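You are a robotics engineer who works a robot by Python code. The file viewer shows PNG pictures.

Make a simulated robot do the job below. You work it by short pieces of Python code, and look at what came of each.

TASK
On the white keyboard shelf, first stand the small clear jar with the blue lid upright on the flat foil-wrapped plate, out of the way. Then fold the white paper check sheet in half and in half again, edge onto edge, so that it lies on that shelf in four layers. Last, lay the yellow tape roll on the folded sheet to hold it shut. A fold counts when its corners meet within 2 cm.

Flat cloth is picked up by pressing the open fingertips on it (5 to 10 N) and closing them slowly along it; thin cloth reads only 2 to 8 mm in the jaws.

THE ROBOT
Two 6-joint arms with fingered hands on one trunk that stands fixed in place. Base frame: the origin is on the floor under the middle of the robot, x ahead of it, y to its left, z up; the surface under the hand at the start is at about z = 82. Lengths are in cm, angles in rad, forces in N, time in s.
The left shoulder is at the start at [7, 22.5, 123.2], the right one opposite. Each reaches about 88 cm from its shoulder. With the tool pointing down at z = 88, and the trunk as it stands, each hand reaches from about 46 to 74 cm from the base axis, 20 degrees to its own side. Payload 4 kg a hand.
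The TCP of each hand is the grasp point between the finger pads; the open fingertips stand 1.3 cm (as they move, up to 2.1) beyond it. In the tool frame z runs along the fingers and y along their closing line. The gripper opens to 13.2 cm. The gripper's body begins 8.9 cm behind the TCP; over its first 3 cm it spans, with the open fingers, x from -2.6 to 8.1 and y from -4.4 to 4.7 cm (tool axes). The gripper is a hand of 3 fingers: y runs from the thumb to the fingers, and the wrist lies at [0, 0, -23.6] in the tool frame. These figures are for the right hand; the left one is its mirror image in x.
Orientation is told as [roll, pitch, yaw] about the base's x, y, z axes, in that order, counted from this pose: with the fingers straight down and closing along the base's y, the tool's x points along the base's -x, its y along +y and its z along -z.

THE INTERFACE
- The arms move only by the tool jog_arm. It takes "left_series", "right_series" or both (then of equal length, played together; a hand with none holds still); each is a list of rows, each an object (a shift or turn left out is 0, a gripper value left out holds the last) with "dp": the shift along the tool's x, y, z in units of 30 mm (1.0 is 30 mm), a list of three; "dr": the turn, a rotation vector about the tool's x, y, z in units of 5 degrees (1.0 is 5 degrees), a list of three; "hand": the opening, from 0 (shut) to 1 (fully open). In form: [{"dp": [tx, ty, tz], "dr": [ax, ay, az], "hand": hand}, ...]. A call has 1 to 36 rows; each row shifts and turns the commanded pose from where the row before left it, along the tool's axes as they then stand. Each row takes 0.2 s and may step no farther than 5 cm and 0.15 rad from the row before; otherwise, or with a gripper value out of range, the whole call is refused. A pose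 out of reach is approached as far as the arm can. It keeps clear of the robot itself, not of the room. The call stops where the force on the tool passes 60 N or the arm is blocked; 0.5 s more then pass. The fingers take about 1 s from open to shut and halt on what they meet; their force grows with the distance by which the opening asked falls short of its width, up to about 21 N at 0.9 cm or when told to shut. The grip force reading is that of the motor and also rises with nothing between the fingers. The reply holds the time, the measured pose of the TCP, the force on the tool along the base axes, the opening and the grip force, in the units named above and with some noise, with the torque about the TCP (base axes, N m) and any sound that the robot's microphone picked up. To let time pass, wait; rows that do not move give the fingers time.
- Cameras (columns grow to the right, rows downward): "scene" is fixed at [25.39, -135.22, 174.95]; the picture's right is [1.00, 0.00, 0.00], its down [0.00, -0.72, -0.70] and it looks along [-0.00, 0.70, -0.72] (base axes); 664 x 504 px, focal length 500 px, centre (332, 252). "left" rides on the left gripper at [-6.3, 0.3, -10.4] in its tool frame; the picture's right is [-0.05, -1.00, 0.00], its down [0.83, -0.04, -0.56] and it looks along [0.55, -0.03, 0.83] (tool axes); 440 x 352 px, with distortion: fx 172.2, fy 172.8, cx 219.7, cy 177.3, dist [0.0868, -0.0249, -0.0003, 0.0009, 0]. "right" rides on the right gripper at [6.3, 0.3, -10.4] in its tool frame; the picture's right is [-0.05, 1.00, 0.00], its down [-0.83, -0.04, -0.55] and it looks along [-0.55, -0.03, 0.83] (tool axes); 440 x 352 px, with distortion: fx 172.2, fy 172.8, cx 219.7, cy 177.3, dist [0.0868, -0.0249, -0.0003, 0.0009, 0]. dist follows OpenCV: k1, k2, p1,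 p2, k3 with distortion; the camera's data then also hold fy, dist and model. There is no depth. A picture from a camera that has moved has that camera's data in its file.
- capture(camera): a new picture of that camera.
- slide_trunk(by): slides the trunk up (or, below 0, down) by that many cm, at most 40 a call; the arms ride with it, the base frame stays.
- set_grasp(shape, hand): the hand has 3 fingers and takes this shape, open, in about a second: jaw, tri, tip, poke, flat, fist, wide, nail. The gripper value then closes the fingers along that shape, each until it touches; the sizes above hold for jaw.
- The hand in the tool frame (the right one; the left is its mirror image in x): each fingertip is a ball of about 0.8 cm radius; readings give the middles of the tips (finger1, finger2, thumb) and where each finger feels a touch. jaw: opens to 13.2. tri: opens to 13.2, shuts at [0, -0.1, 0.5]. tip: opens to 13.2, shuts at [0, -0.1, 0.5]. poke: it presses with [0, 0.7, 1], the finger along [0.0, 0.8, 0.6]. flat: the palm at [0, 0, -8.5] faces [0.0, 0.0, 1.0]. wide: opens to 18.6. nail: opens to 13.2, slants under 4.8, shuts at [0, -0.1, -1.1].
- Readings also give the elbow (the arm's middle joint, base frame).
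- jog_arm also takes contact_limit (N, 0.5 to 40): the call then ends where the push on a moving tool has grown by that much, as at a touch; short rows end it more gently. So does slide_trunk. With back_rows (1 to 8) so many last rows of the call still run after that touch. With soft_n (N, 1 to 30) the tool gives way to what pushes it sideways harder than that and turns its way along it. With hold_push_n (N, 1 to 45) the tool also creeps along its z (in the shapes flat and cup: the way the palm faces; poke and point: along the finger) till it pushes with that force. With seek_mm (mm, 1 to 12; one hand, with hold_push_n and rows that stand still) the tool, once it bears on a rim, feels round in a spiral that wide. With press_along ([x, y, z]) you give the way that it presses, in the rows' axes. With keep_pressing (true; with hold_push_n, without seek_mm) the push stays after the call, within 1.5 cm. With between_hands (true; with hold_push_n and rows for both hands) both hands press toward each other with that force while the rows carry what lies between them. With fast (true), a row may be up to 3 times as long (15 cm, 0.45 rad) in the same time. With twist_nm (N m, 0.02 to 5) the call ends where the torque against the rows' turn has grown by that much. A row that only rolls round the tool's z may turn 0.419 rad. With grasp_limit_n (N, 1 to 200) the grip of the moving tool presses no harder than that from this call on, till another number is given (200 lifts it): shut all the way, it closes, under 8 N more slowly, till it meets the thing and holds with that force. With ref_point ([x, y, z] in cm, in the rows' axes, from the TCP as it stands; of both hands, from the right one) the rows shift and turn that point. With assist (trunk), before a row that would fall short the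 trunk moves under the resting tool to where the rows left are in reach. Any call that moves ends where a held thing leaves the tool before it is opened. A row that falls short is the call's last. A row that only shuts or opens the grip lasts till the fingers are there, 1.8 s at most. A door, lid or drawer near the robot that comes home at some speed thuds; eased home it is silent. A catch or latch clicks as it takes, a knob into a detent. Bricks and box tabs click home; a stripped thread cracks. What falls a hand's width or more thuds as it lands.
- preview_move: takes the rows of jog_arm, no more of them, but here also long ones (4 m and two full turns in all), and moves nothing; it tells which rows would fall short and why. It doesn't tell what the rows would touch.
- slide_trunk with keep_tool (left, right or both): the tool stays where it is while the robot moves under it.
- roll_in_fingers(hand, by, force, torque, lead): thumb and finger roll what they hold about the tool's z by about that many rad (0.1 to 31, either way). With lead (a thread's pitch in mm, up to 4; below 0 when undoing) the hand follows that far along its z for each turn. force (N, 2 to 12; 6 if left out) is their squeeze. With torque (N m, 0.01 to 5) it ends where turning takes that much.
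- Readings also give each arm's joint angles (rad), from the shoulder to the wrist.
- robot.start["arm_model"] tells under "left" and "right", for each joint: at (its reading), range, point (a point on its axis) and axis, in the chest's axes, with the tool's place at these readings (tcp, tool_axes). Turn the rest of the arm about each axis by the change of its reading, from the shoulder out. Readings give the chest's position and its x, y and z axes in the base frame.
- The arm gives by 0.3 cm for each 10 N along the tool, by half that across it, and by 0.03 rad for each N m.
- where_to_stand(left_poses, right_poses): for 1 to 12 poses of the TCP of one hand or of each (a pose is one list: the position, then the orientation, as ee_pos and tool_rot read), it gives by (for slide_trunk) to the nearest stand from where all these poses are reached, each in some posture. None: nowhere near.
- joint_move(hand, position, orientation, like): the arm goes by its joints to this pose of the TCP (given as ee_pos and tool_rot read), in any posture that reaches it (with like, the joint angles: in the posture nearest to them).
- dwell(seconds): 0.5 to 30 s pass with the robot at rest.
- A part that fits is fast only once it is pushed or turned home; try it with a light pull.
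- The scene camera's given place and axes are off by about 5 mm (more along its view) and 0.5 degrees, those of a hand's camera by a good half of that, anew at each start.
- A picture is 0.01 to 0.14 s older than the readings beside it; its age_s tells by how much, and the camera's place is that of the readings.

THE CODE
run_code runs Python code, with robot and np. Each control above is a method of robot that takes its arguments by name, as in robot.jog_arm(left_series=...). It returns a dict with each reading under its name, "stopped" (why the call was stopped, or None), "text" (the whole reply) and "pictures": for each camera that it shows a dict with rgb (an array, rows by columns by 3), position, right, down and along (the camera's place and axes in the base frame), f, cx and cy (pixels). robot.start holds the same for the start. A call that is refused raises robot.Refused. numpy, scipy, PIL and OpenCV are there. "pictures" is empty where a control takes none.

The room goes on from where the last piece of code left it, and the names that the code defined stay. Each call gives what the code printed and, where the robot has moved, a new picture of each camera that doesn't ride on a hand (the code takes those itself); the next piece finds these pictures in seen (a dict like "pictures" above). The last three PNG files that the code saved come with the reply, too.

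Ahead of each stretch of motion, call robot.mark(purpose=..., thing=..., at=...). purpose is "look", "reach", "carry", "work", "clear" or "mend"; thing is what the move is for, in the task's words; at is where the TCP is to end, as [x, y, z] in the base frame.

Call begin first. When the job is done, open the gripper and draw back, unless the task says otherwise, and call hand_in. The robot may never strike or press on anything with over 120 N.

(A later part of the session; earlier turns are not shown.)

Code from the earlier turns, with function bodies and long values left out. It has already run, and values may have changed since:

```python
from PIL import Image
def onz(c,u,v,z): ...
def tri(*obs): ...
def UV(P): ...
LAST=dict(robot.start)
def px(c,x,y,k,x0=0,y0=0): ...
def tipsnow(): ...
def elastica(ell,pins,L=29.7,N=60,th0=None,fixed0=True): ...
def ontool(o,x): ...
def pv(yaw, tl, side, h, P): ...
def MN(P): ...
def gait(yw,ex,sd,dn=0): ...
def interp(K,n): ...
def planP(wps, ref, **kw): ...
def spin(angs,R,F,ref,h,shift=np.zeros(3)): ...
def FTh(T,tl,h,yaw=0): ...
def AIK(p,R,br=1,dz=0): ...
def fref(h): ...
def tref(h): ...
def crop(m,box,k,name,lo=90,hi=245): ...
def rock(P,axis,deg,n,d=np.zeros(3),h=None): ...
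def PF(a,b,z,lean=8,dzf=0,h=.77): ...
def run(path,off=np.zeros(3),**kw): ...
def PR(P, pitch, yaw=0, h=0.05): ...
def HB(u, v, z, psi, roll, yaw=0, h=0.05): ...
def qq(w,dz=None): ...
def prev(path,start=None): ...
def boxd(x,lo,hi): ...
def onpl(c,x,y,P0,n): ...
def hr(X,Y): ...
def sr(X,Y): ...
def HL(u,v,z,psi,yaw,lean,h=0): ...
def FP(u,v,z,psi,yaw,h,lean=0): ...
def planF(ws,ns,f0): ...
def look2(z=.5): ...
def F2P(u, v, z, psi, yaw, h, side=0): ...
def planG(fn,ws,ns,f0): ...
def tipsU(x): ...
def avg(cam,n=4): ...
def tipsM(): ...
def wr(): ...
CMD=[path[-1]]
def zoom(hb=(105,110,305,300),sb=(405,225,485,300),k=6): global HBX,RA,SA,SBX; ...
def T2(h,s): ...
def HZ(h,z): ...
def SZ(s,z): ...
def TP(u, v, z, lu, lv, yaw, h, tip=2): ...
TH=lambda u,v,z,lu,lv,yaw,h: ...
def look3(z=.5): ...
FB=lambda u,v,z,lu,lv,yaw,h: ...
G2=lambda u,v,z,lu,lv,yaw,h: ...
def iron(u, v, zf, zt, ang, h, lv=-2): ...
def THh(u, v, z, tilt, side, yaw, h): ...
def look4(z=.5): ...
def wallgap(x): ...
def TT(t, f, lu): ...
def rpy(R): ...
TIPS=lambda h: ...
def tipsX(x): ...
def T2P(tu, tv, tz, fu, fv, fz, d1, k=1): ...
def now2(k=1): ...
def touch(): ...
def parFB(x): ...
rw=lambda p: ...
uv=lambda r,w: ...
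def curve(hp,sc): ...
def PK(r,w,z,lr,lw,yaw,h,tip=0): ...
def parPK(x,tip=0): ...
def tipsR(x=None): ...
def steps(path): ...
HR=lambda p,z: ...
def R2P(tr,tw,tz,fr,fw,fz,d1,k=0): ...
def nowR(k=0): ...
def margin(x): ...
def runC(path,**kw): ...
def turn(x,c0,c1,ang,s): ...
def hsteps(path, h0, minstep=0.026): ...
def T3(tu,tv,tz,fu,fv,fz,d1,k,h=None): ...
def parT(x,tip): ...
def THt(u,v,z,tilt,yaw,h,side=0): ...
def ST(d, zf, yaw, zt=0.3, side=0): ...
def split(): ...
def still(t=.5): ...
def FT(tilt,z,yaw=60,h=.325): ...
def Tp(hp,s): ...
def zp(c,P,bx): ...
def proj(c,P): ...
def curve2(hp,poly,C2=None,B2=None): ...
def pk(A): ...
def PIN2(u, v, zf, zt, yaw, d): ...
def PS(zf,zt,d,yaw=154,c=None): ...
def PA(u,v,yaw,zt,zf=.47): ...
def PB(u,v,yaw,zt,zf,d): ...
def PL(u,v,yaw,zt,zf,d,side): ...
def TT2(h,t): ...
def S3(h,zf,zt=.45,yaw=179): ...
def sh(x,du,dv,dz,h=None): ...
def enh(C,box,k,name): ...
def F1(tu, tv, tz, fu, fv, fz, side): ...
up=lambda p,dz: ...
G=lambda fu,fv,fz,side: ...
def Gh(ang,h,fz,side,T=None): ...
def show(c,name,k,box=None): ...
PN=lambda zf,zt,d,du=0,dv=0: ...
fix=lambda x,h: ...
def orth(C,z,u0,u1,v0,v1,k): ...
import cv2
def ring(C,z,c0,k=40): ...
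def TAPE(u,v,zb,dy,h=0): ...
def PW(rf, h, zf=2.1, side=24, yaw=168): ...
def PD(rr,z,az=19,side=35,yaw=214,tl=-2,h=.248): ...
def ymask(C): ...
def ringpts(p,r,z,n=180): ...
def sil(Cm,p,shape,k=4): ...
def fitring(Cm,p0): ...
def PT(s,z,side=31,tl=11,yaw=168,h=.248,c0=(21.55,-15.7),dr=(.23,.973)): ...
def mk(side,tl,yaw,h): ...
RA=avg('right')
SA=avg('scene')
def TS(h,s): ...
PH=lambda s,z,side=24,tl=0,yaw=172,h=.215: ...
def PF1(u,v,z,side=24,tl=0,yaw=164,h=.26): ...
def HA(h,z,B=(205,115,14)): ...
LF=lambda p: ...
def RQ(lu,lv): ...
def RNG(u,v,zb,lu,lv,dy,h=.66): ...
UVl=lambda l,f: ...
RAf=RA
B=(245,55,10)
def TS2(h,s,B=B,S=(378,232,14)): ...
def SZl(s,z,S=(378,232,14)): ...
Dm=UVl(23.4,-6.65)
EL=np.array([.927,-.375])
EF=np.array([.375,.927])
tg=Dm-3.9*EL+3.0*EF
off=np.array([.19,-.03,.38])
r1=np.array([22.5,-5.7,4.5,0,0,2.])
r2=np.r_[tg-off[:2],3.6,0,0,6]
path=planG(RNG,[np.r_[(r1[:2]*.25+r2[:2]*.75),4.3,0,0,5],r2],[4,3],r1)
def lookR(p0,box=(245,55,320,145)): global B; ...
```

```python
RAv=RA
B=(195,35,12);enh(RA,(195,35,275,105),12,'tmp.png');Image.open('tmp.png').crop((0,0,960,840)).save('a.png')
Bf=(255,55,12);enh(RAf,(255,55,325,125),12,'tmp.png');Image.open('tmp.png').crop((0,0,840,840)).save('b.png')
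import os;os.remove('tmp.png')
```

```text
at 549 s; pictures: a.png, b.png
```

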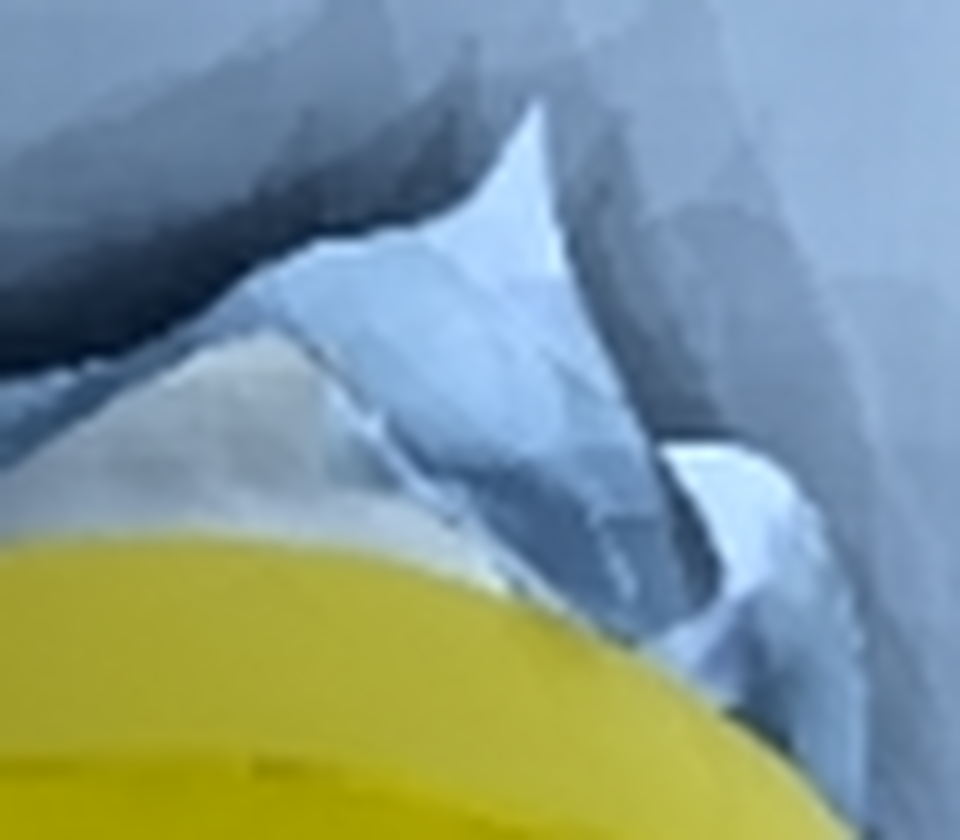

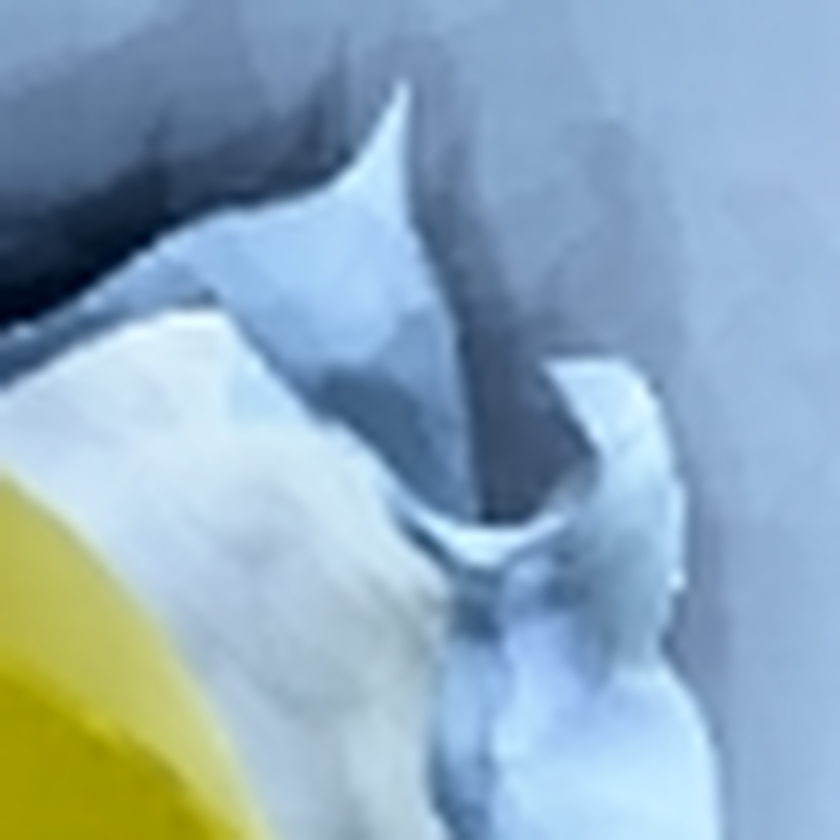

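```python
def T3v(h,t,C1,B1,C2,B2):
    P,e=tri(px(C1,h[0],h[1],B1[2],B1[0],B1[1]),px(C2,t[0],t[1],B2[2],B2[0],B2[1]));return LF(UV(P)-[0,0,82.15]).tolist(),e[0]
for n,(h,t) in dict(A=((540,98),(405,80)),Dp=((660,447),(543,363)),Da=((275,335),(215,312)),bend=((320,243),(235,208)),Ap=((255,280),(170,245)),n=((745,452),(630,368))).items(): print(n,T3v(h,t,RAv,B,RAf,Bf))
for n,h in dict(F1=(38,215),F4=(135,205),L4=(310,125),L1=(120,145),L1b=(280,75)).items(): print(n,[(z,LF(HZ(h,z)).tolist()) for z in (.3,1,2,2.5)])
```

```text
A ([25.66, -3.57, 2.08], 0.02)
Dp ([24.67, -3.74, 3.67], 0.01)
Da ([25.65, -2.24, 3.63], 0.02)
bend ([25.72, -2.51, 2.82], 0.02)
Ap ([25.68, -2.18, 2.76], 0.01)
n ([24.62, -4.05, 3.97], 0.01)
F1 [(0.3, [24.82, 6.37]), (1, [25.01, 5.91]), (2, [25.27, 5.26]), (2.5, [25.42, 4.89])]
F4 [(0.3, [24.4, 4.48]), (1, [24.55, 4.11]), (2, [24.87, 3.59]), (2.5, [25.02, 3.22])]
L4 [(0.3, [24.49, 0.52]), (1, [24.66, 0.37]), (2, [24.99, 0.08]), (2.5, [25.16, -0.07])]
L1 [(0.3, [25.35, 4.0]), (1, [25.5, 3.63]), (2, [25.72, 3.07]), (2.5, [25.8, 2.89])]
L1b [(0.3, [25.4, 0.67]), (1, [25.51, 0.4]), (2, [25.72, 0.16]), (2.5, [25.89, 0.01])]
at 549 s; pictures: none, as the robot has not moved
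```

```python
r3=r2.copy();r3[2]=1.55
path=planG(RNG,[r3],[5],r2)
robot.mark(purpose='carry',thing='yellow tape roll',at=[float(a) for a in path[-1][0]])
runC(path+[path[-1]]*2)
def lookR(p0,box=(195,45,295,125)):
    global B
    zoom((100,40,350,290),(375,205,465,290),4);crop(RA['m'],(100,40,350,290),4,'c1.png',70,255);crop(SA['m'],(375,215,460,290),12,'c2.png',120,255)
    B=(box[0],box[1],11);enh(RA,box,11,'a.png');im=Image.open('a.png');im.crop((0,0,im.size[0]//2,im.size[1])).save('a.png');p,e=fitring(RA,np.array(p0,float));print('ring',p,e,LF(p[:3]));return p
lookR([*tg,1.8,0,0])
```

```text
t 550.9 stop None w 9.29 gf 5.5 q [2.122, 0.604, 0.0, 1.44, 2.555, 0.89, -1.733]
[[15.87, -12.17, 2.61], [14.28, -10.61, 3.37], [22.01, -2.84, 3.03]] ('F uvz', array([ 0.2, -0.2,  0.8]), 'M uvz', array([-0.04, -0.01,  0.  ])) mean [0.1, 0.25, -0.91] touch [[1.15, 4.83, 0.56], [-0.99, 4.67, 0.53], [0.0, -4.97, 0.39]]
ring [18.92 -7.45  1.82 -0.5   0.53] 251 [20.33  0.19  1.82]
at 551 s; pictures: scene, c1.png, c2.png, a.png
```

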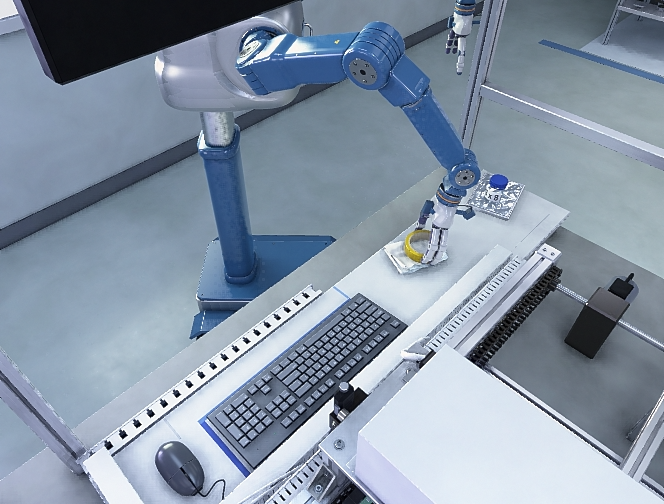

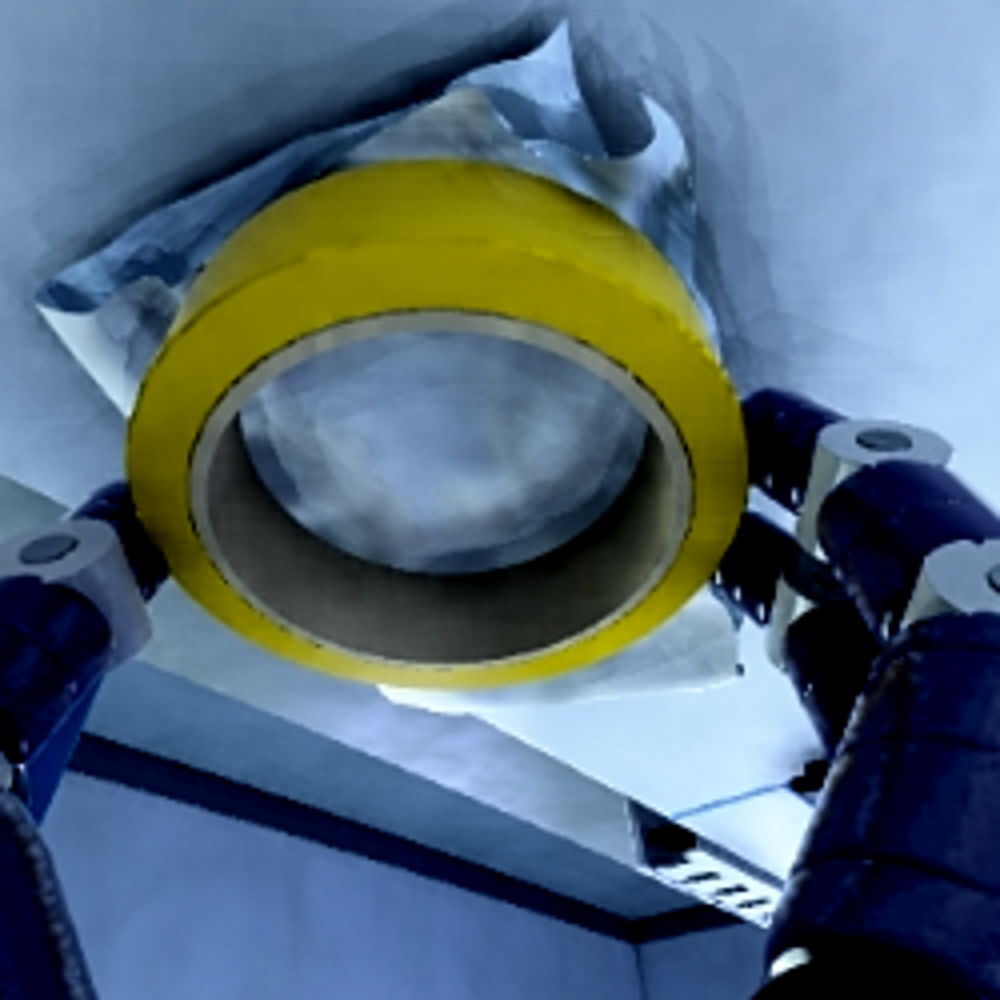

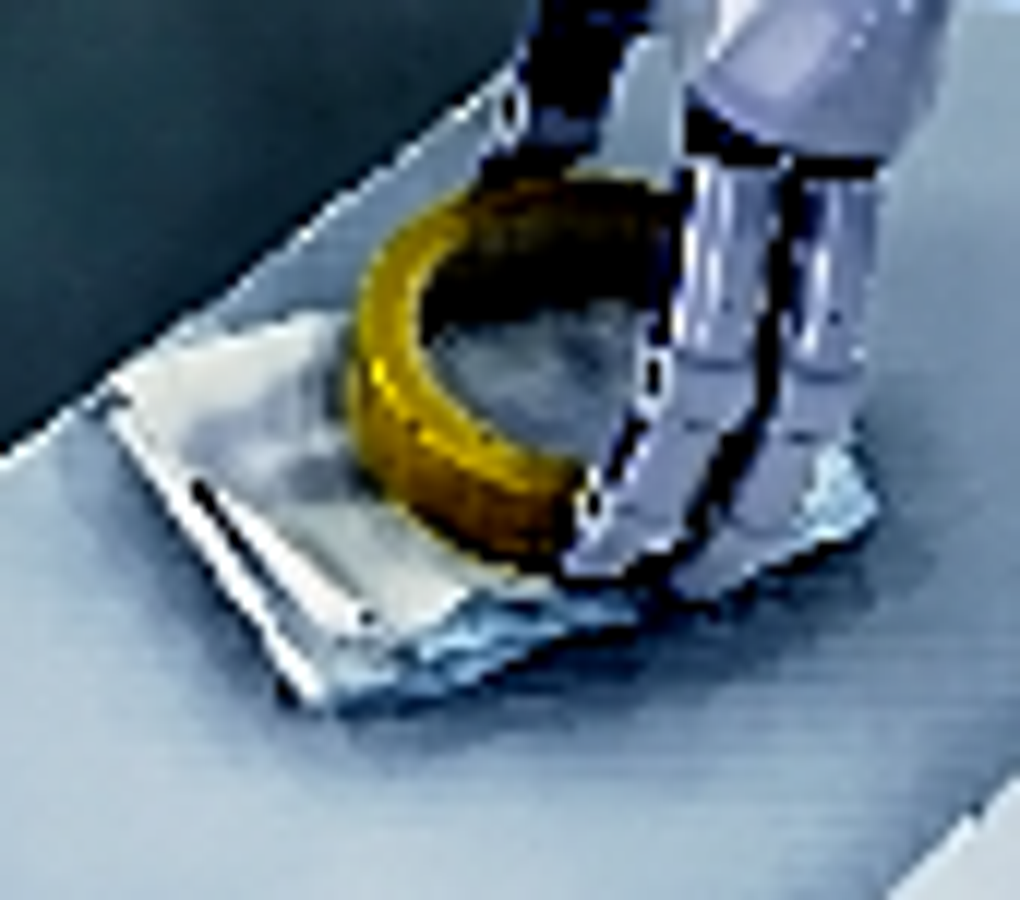

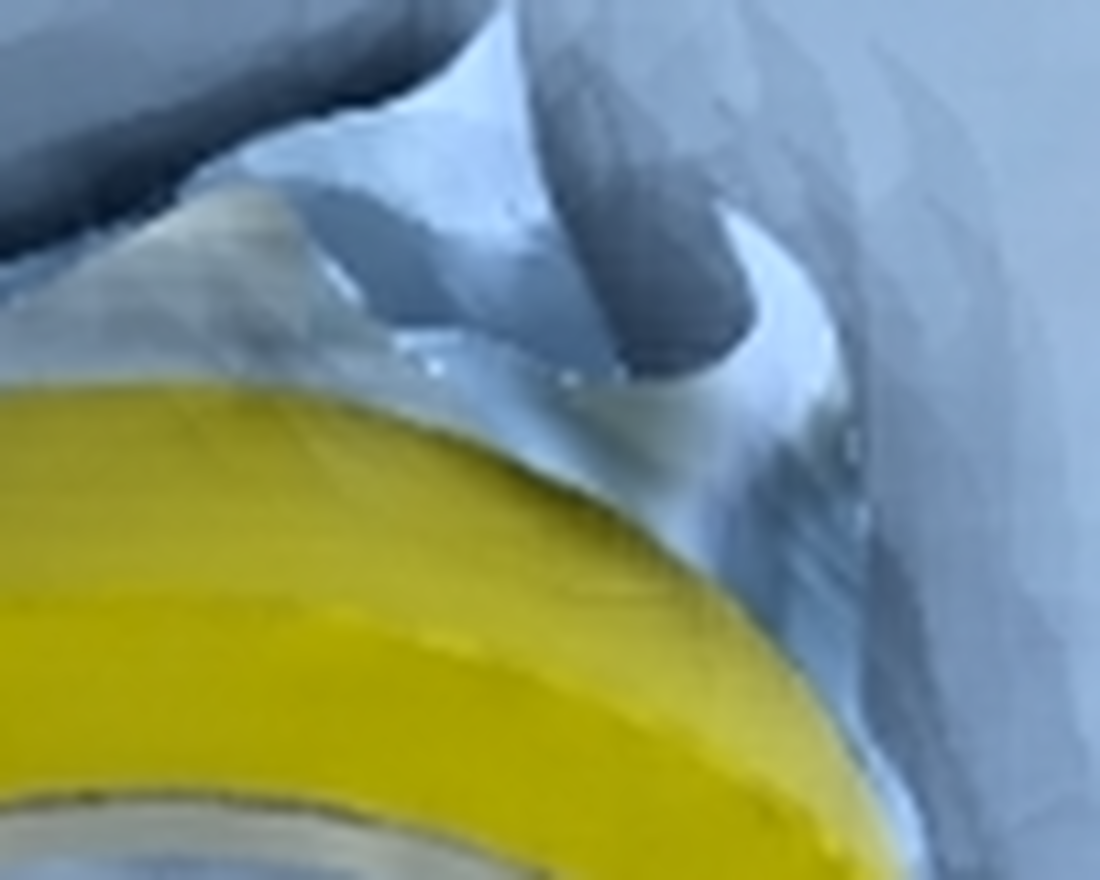

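```python
def meas(d,zs=(0,.5,1,1.5,2,2.5)):
    for n,h in d.items(): print(n,[(z,LF(HA(h,z,B)).tolist()) for z in zs])
meas(dict(A=(510,-8),Ap=(240,155),Dp=(715,200),n=(830,340),Da=(265,190),D=(395,335),crest=(690,375)))
for n,h in dict(M2=(738,672),V=(385,688)).items(): print(n,[(z,LF(HZ(h,z)).tolist()) for z in (1,2,3,4)])
S=(375,215,12)
for n,s in dict(M1=(318,705),M2=(372,622),V=(108,418),Vt=(105,380),n=(878,510)).items(): print(n,[(z,SZl(s,z,S)) for z in (0,1,2,3,4)])
```

```text
A [(0, [25.44, -3.7]), (0.5, [25.57, -3.68]), (1, [25.68, -3.67]), (1.5, [25.8, -3.64]), (2, [25.92, -3.62]), (2.5, [26.04, -3.61])]
Ap [(0, [25.3, -2.16]), (0.5, [25.42, -2.21]), (1, [25.55, -2.25]), (1.5, [25.67, -2.29]), (2, [25.8, -2.34]), (2.5, [25.92, -2.38])]
Dp [(0, [24.17, -4.54]), (0.5, [24.35, -4.49]), (1, [24.52, -4.43]), (1.5, [24.68, -4.38]), (2, [24.86, -4.32]), (2.5, [25.03, -4.28])]
n [(0, [23.25, -5.05]), (0.5, [23.46, -4.98]), (1, [23.67, -4.9]), (1.5, [23.87, -4.83]), (2, [24.09, -4.75]), (2.5, [24.3, -4.68])]
Da [(0, [25.11, -2.24]), (0.5, [25.23, -2.27]), (1, [25.37, -2.32]), (1.5, [25.5, -2.36]), (2, [25.64, -2.4]), (2.5, [25.76, -2.44])]
D [(0, [24.19, -2.7]), (0.5, [24.36, -2.72]), (1, [24.53, -2.74]), (1.5, [24.7, -2.76]), (2, [24.87, -2.79]), (2.5, [25.04, -2.8])]
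crest [(0, [23.37, -4.26]), (0.5, [23.57, -4.22]), (1, [23.78, -4.18]), (1.5, [23.98, -4.13]), (2, [24.18, -4.09]), (2.5, [24.39, -4.05])]
M2 [(1, [8.17, -4.46]), (2, [9.97, -4.38]), (3, [11.77, -4.3]), (4, [13.53, -4.13])]
V [(1, [11.29, 5.97]), (2, [12.79, 5.18]), (3, [14.3, 4.38]), (4, [15.84, 3.5])]
M1 [(0, [11.74, -3.48]), (1, [11.22, -4.22]), (2, [10.7, -4.97]), (3, [10.18, -5.72]), (4, [9.65, -6.47])]
M2 [(0, [13.9, -1.86]), (1, [13.36, -2.63]), (2, [12.82, -3.39]), (3, [12.27, -4.16]), (4, [11.73, -4.93])]
V [(0, [11.56, 5.67]), (1, [11.04, 4.82]), (2, [10.52, 3.97]), (3, [10.0, 3.12]), (4, [9.49, 2.28])]
Vt [(0, [12.04, 6.73]), (1, [11.51, 5.87]), (2, [10.99, 5.01]), (3, [10.46, 4.15]), (4, [9.94, 3.29])]
n [(0, [25.43, -3.25]), (1, [24.76, -4.0]), (2, [24.09, -4.75]), (3, [23.42, -5.5]), (4, [22.76, -6.26])]
at 551 s; pictures: none, as the robot has not moved
```

```python
r4=r3.copy();r4[:2]+=.45*EL+.65*EF;r4[2]=1.45
path=planG(RNG,[r4],[4],r3)
robot.mark(purpose='work',thing='folded check sheet',at=[float(a) for a in path[-1][0]])
runC(path+[path[-1]]*2)
RAp=RA
lookR([*tg,1.7,0,0],(195,35,295,125))
```

```text
t 552.2 stop None w 9.29 gf 6.7 q [2.119, 0.585, 0.0, 1.447, 2.567, 0.881, -1.726]
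[[16.45, -11.73, 2.51], [14.86, -10.17, 3.27], [22.59, -2.4, 2.93]] ('F uvz', array([-0.1,  0.5,  0.1]), 'M uvz', array([-0.  ,  0.04,  0.03])) mean [-0.21, -0.04, -0.28] touch [[1.1, 4.97, 0.61], [-0.97, 4.77, 0.57], [0.01, -5.06, 0.33]]
ring [19.6  -7.15  1.67 -0.42  0.37] 232 [20.85  0.72  1.67]
at 552 s; pictures: scene, c1.png, c2.png, a.png
```

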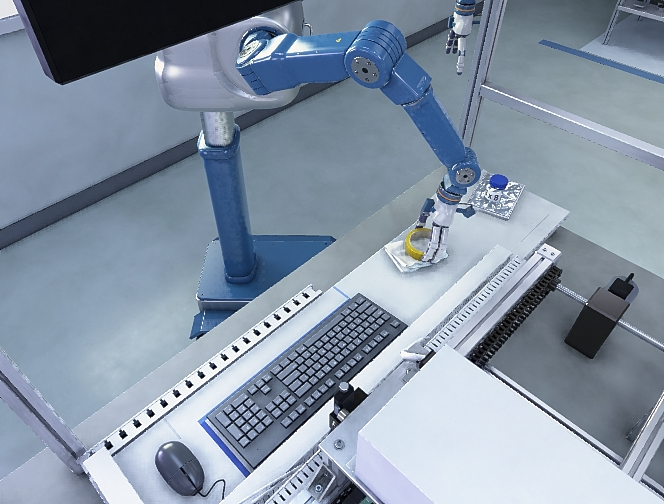

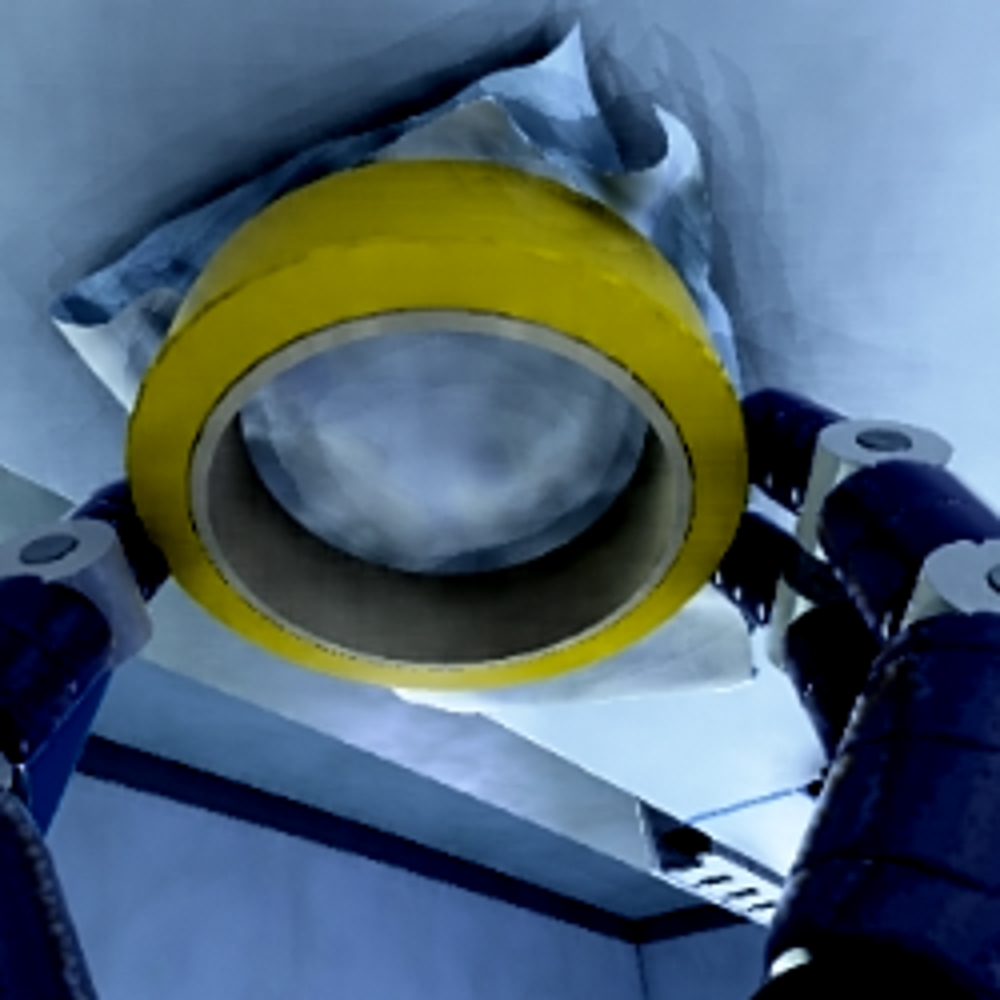

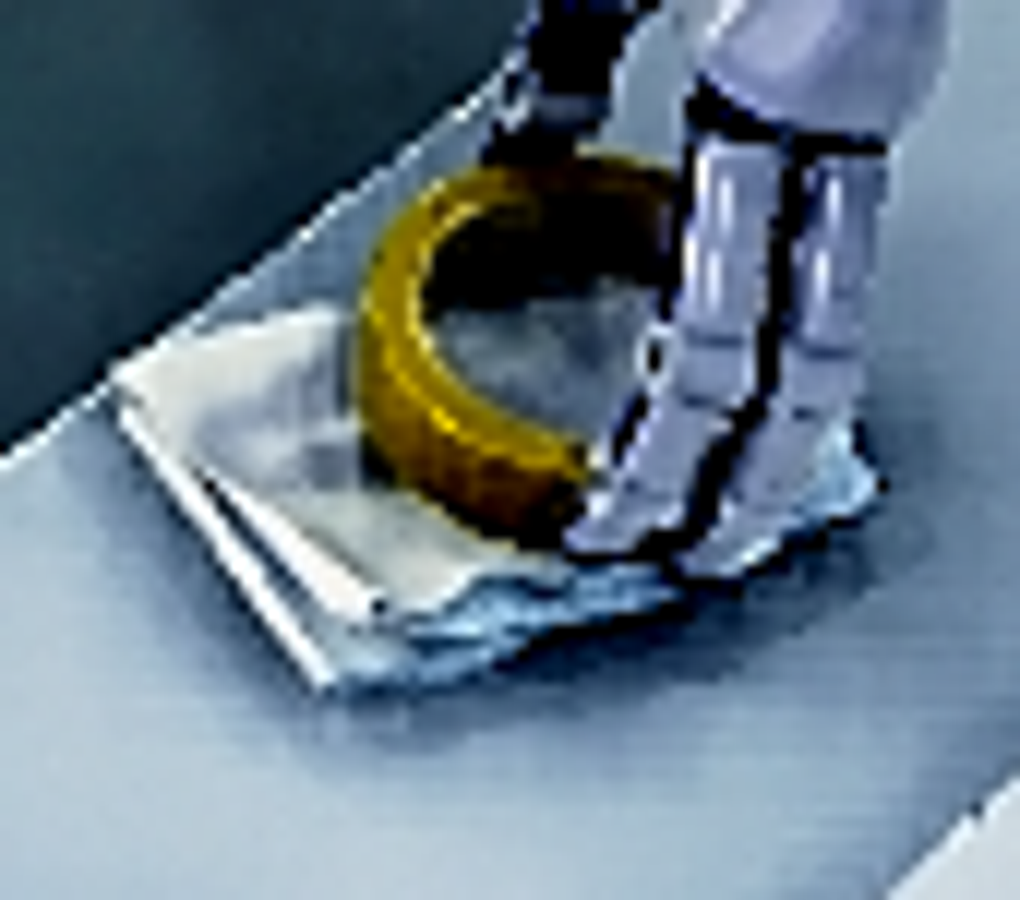

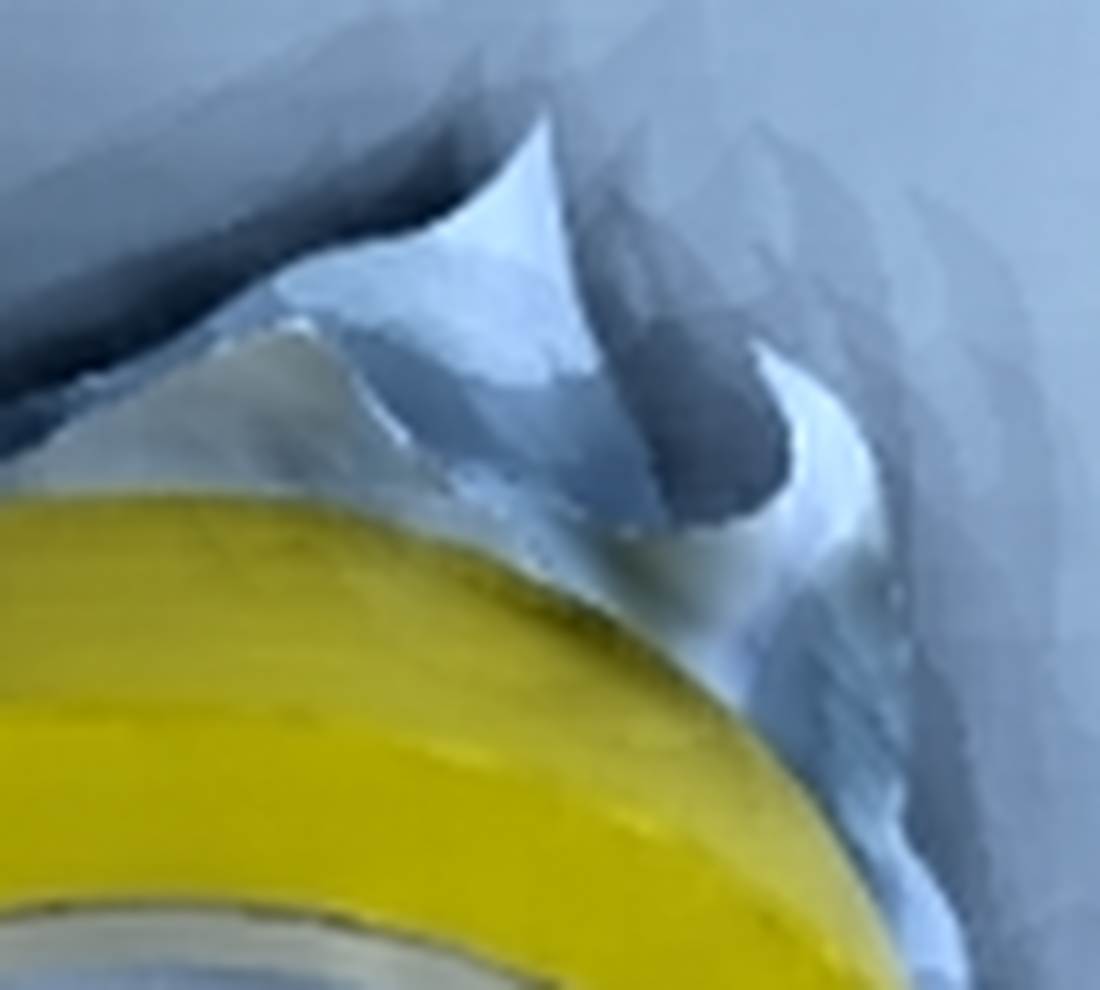

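```python
r5=r4.copy();r5[2]=.25
path=[RNG(*np.r_[r4[:2],z,r4[3:]]) for z in np.linspace(1.3,.25,8)]
robot.mark(purpose='work',thing='folded check sheet',at=[float(a) for a in path[-1][0]])
runC(path,contact_limit=3.5)
print(LAST['right_fingertips'])
p=lookR([19.6,-7.15,.9,0,0],(195,35,295,125))
```

```text
SHORT []
t 554.2 stop stopped in row 8 (right hand): the force on the tool changed by as much as was asked; the commanded pose now lies on the row's line, as far along as the tool got w 9.28 gf 5.7 q [2.1, 0.579, 0.0, 1.44, 2.578, 0.867, -1.731]
[[16.52, -11.66, 2.07], [14.73, -10.23, 2.61], [22.55, -2.32, 2.35]] ('F uvz', array([-0.1, -1. ,  2.5]), 'M uvz', array([ 0.02, -0.02, -0.01])) mean None touch [[1.11, 4.94, 0.51], [-0.95, 4.66, 0.5], [0.09, -5.02, 0.44]]
[[1.18, 5.42, 0.45], [-1.18, 5.45, 0.5], [-0.1, -5.63, 0.36]]
ring [19.58 -7.    0.83 -0.65  0.53] 227 [20.78  0.85  0.83]
at 554 s; pictures: scene, c1.png, c2.png, a.png
```

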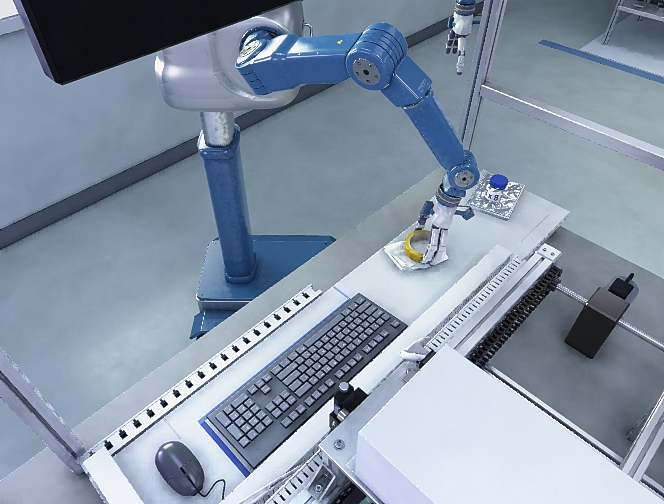

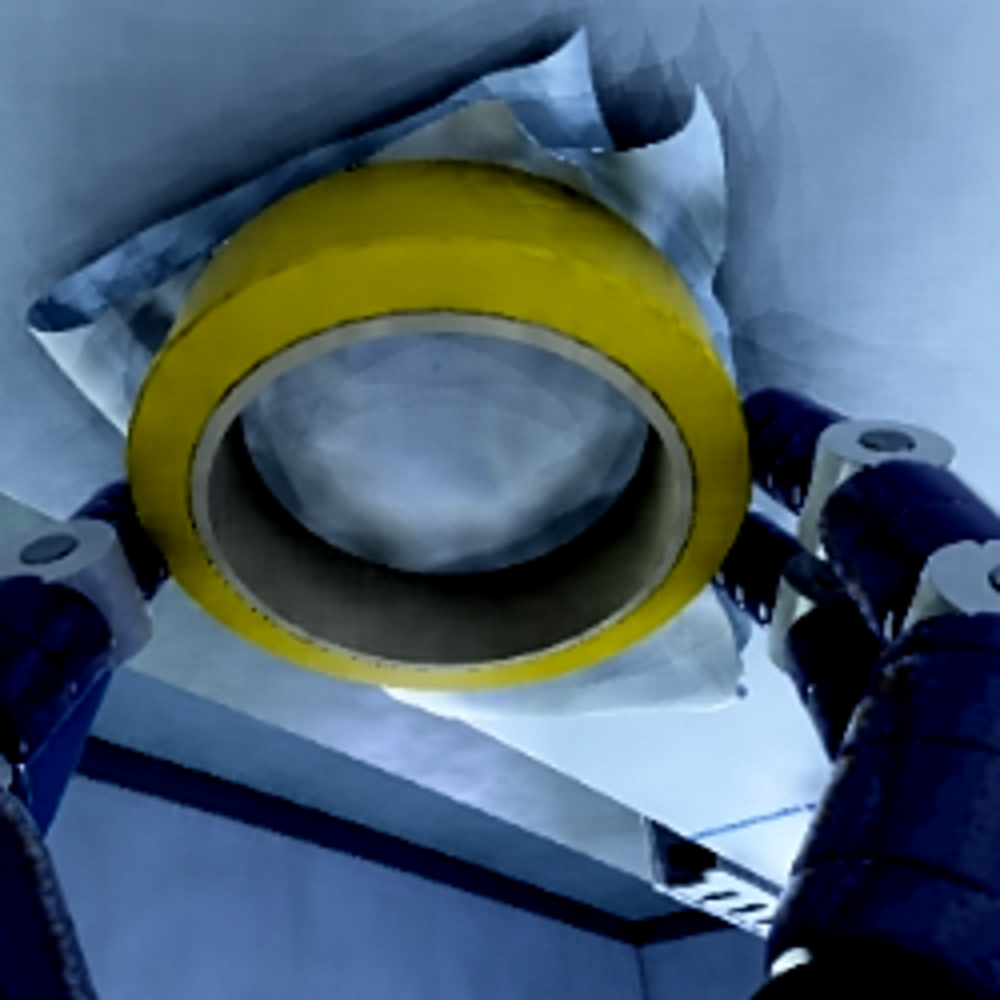

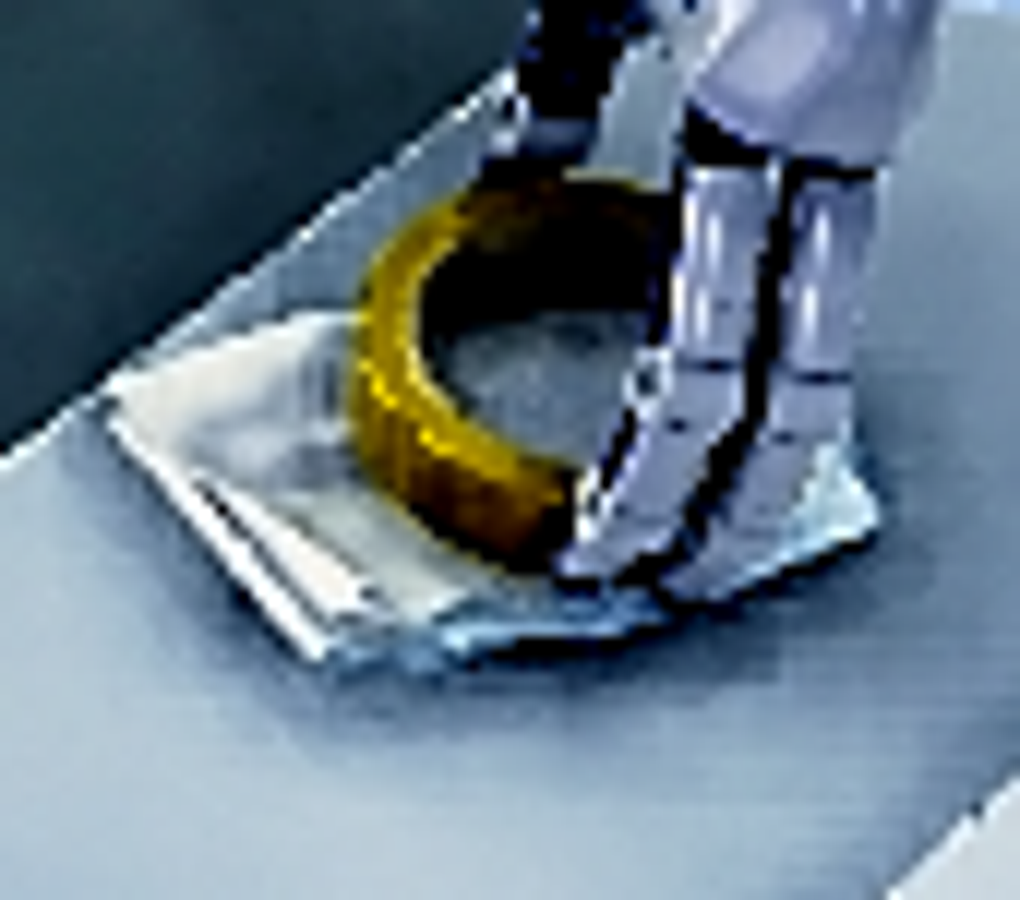

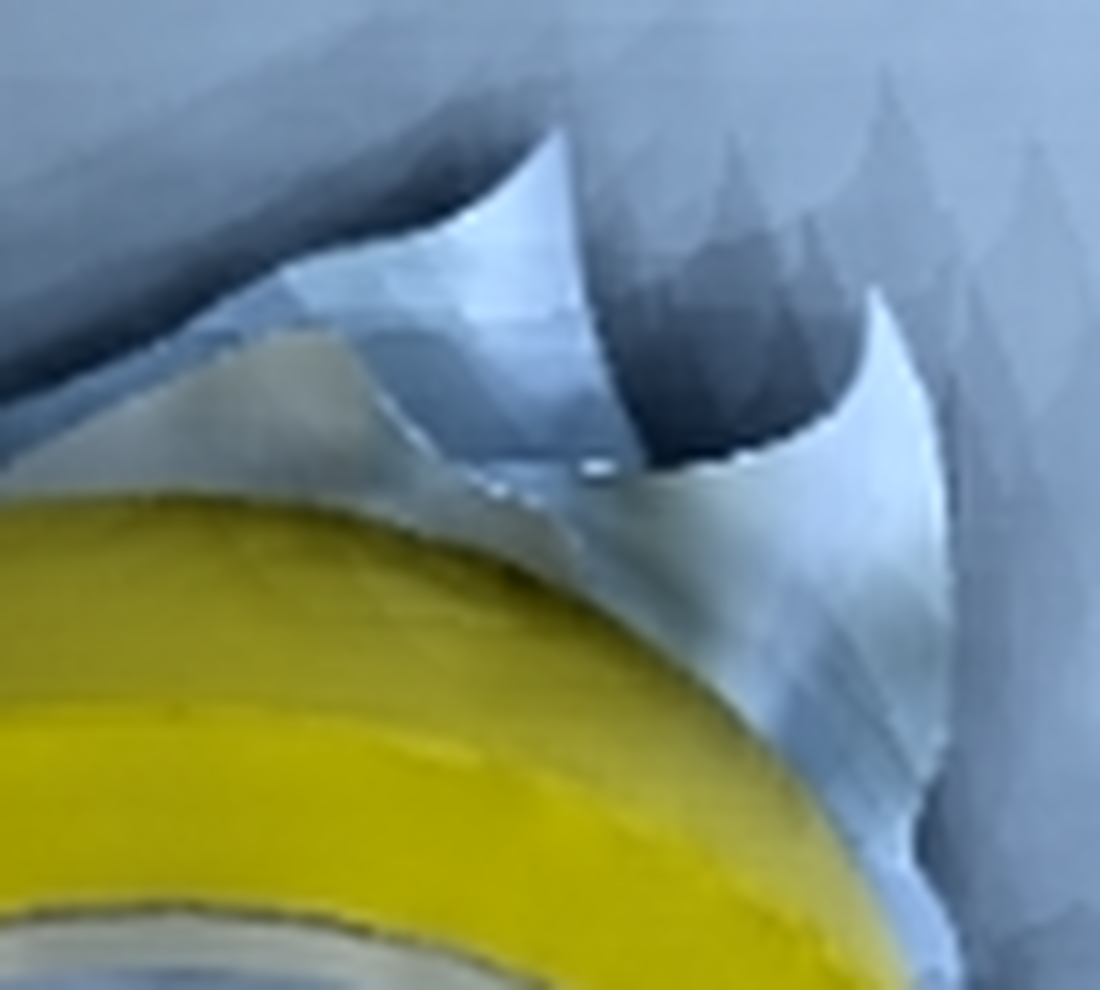

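```python
RA=avg('right',10);RAq=RA
def enh2(C,box,k,name,sig=6):
    m=C['m'][box[1]:box[3],box[0]:box[2]].astype(np.float32)
    big=cv2.resize(m,None,fx=k,fy=k,interpolation=cv2.INTER_LANCZOS4)
    g=big[...,1];loc=cv2.GaussianBlur(g,(0,0),sig*k);d=g-cv2.GaussianBlur(g,(0,0),1.5*k)
    a=np.clip(128+d*7,0,255)
    col=np.clip(128+(big-big.reshape(-1,3).mean(0))*2.2,0,255)
    Image.fromarray(np.hstack([col,np.repeat(a[...,None],3,2)]).astype(np.uint8)).save(name)
enh2(RA,(208,50,262,92),16,'a.png')
enh2(RAf,(258,70,304,112),17,'b.png')
enh2(RAv,(205,52,255,94),17,'c.png')
B=(195,35,11)
meas(dict(A=(560,125),Ap=(285,272),Dp=(875,288),Da=(335,335),D2=(545,510),L3in=(470,465),crest=(830,412),n=(948,560)),(0,.5,1,1.5))
```

```text
A [(0, [25.96, -3.17]), (0.5, [26.1, -3.15]), (1, [26.22, -3.12]), (1.5, [26.35, -3.09])]
Ap [(0, [25.9, -1.77]), (0.5, [26.02, -1.8]), (1, [26.16, -1.83]), (1.5, [26.29, -1.87])]
Dp [(0, [24.77, -4.51]), (0.5, [24.95, -4.42]), (1, [25.13, -4.33]), (1.5, [25.31, -4.25])]
Da [(0, [25.56, -1.91]), (0.5, [25.7, -1.94]), (1, [25.84, -1.97]), (1.5, [26.0, -2.0])]
D2 [(0, [24.4, -2.73]), (0.5, [24.59, -2.72]), (1, [24.79, -2.71]), (1.5, [24.99, -2.71])]
L3in [(0, [24.76, -2.4]), (0.5, [24.93, -2.41]), (1, [25.11, -2.42]), (1.5, [25.29, -2.42])]
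crest [(0, [24.31, -4.23]), (0.5, [24.51, -4.15]), (1, [24.7, -4.08]), (1.5, [24.9, -4.01])]
n [(0, [23.34, -4.76]), (0.5, [23.58, -4.66]), (1, [23.82, -4.56]), (1.5, [24.07, -4.46])]
at 554 s; pictures: a.png, b.png, c.png
```

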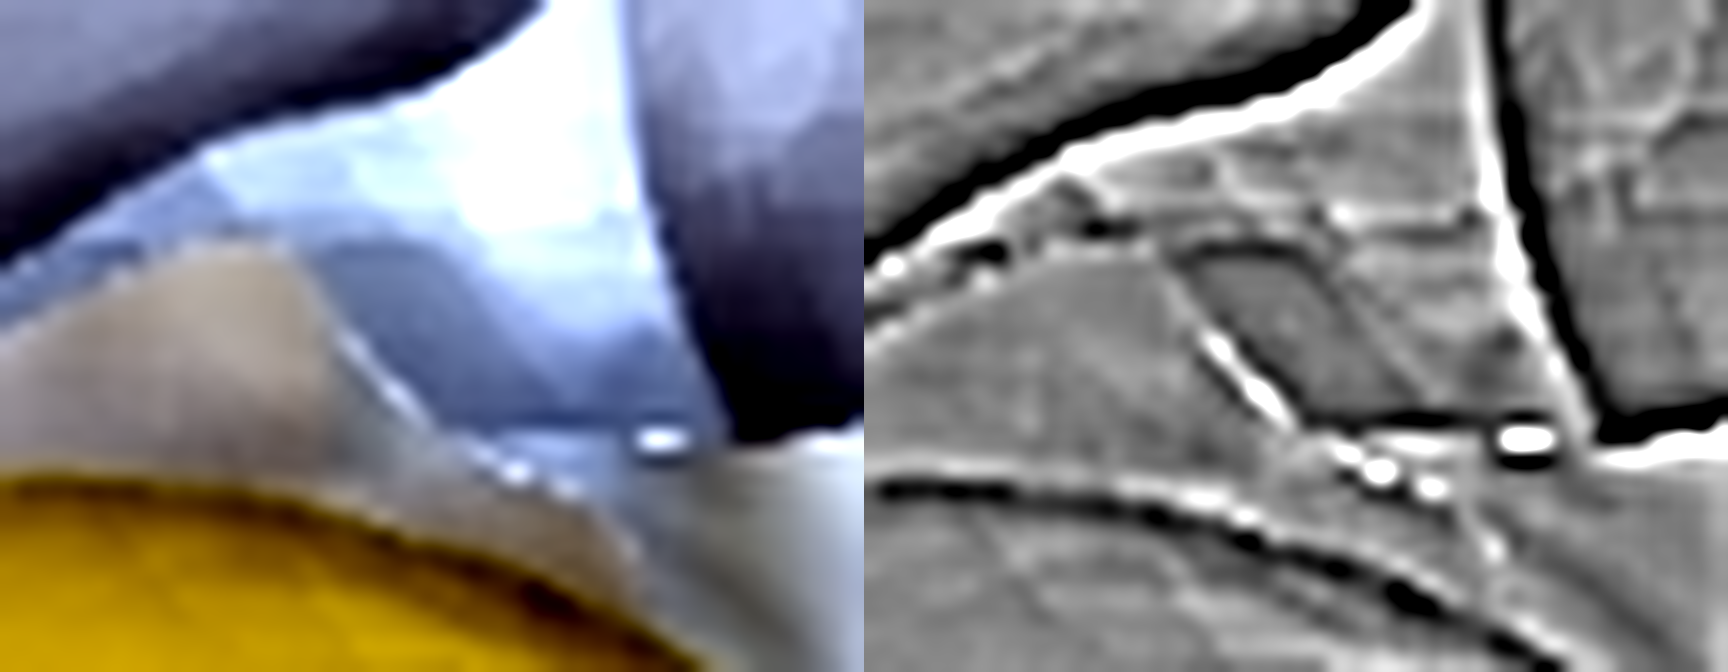

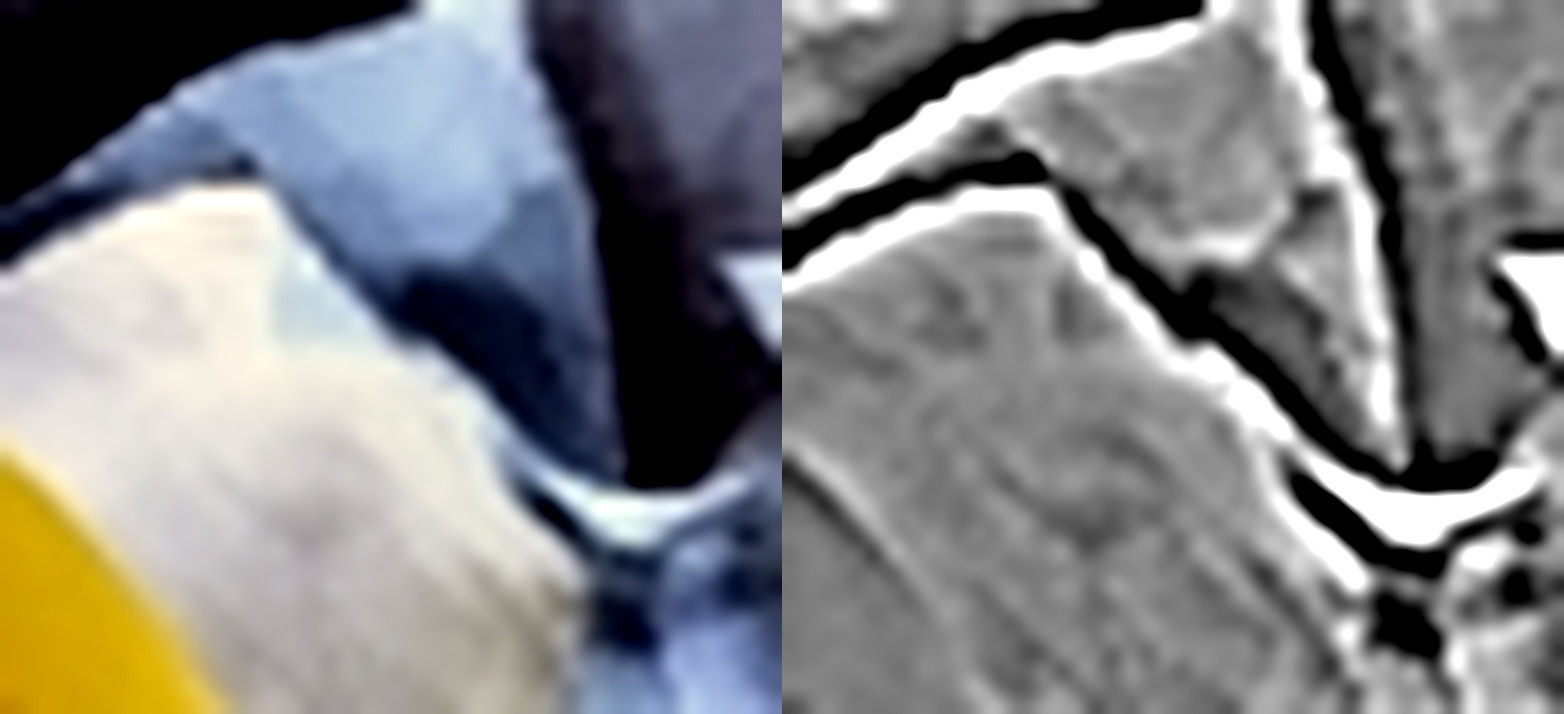

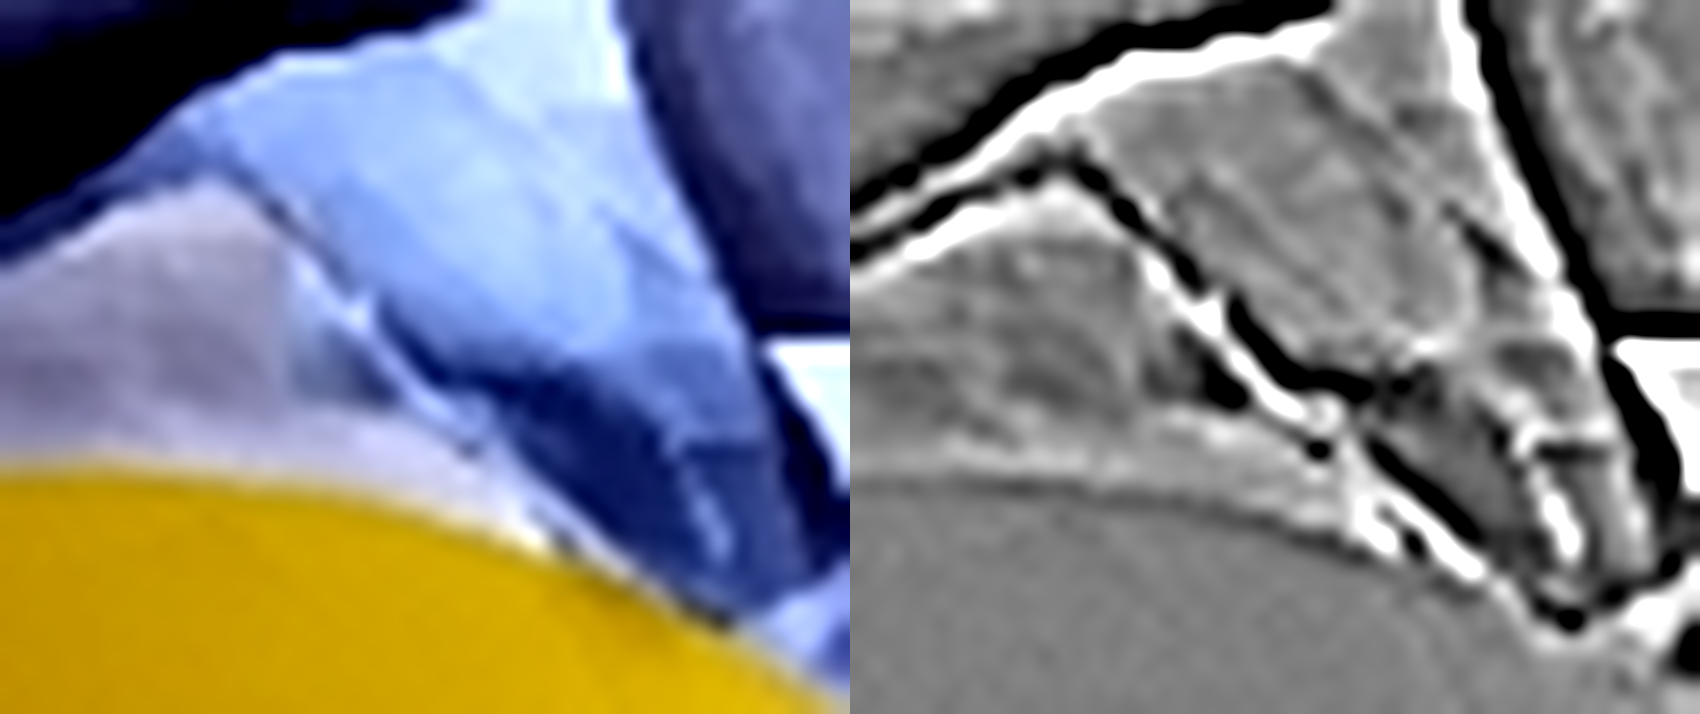

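```python
x0=CMD[0];d=.5*EL+.6*EF
path=[sh(x0,d[0]*s,d[1]*s,0) for s in (.2,.45,.7,.9,1,1,1)]
robot.mark(purpose='work',thing='folded check sheet',at=[float(a) for a in path[-1][0]])
runC(path)
p=lookR([20.2,-6.6,.9,0,0],(195,35,295,125))
```

```text
t 555.7 stop None w 9.28 gf 6.4 q [2.098, 0.56, 0.0, 1.443, 2.594, 0.866, -1.726]
[[17.38, -11.46, 2.08], [15.58, -10.03, 2.62], [23.41, -2.11, 2.36]] ('F uvz', array([-1.1, -0.2, -0.2]), 'M uvz', array([-0.01,  0.01,  0.03])) mean [-0.17, 0.04, 0.71] touch [[1.15, 4.86, 0.43], [-1.09, 4.73, 0.54], [-0.01, -5.0, 0.45]]
ring [20.23 -6.69  0.87 -0.24  0.5 ] 246 [21.26  1.38  0.87]
at 556 s; pictures: scene, c1.png, c2.png, a.png
```

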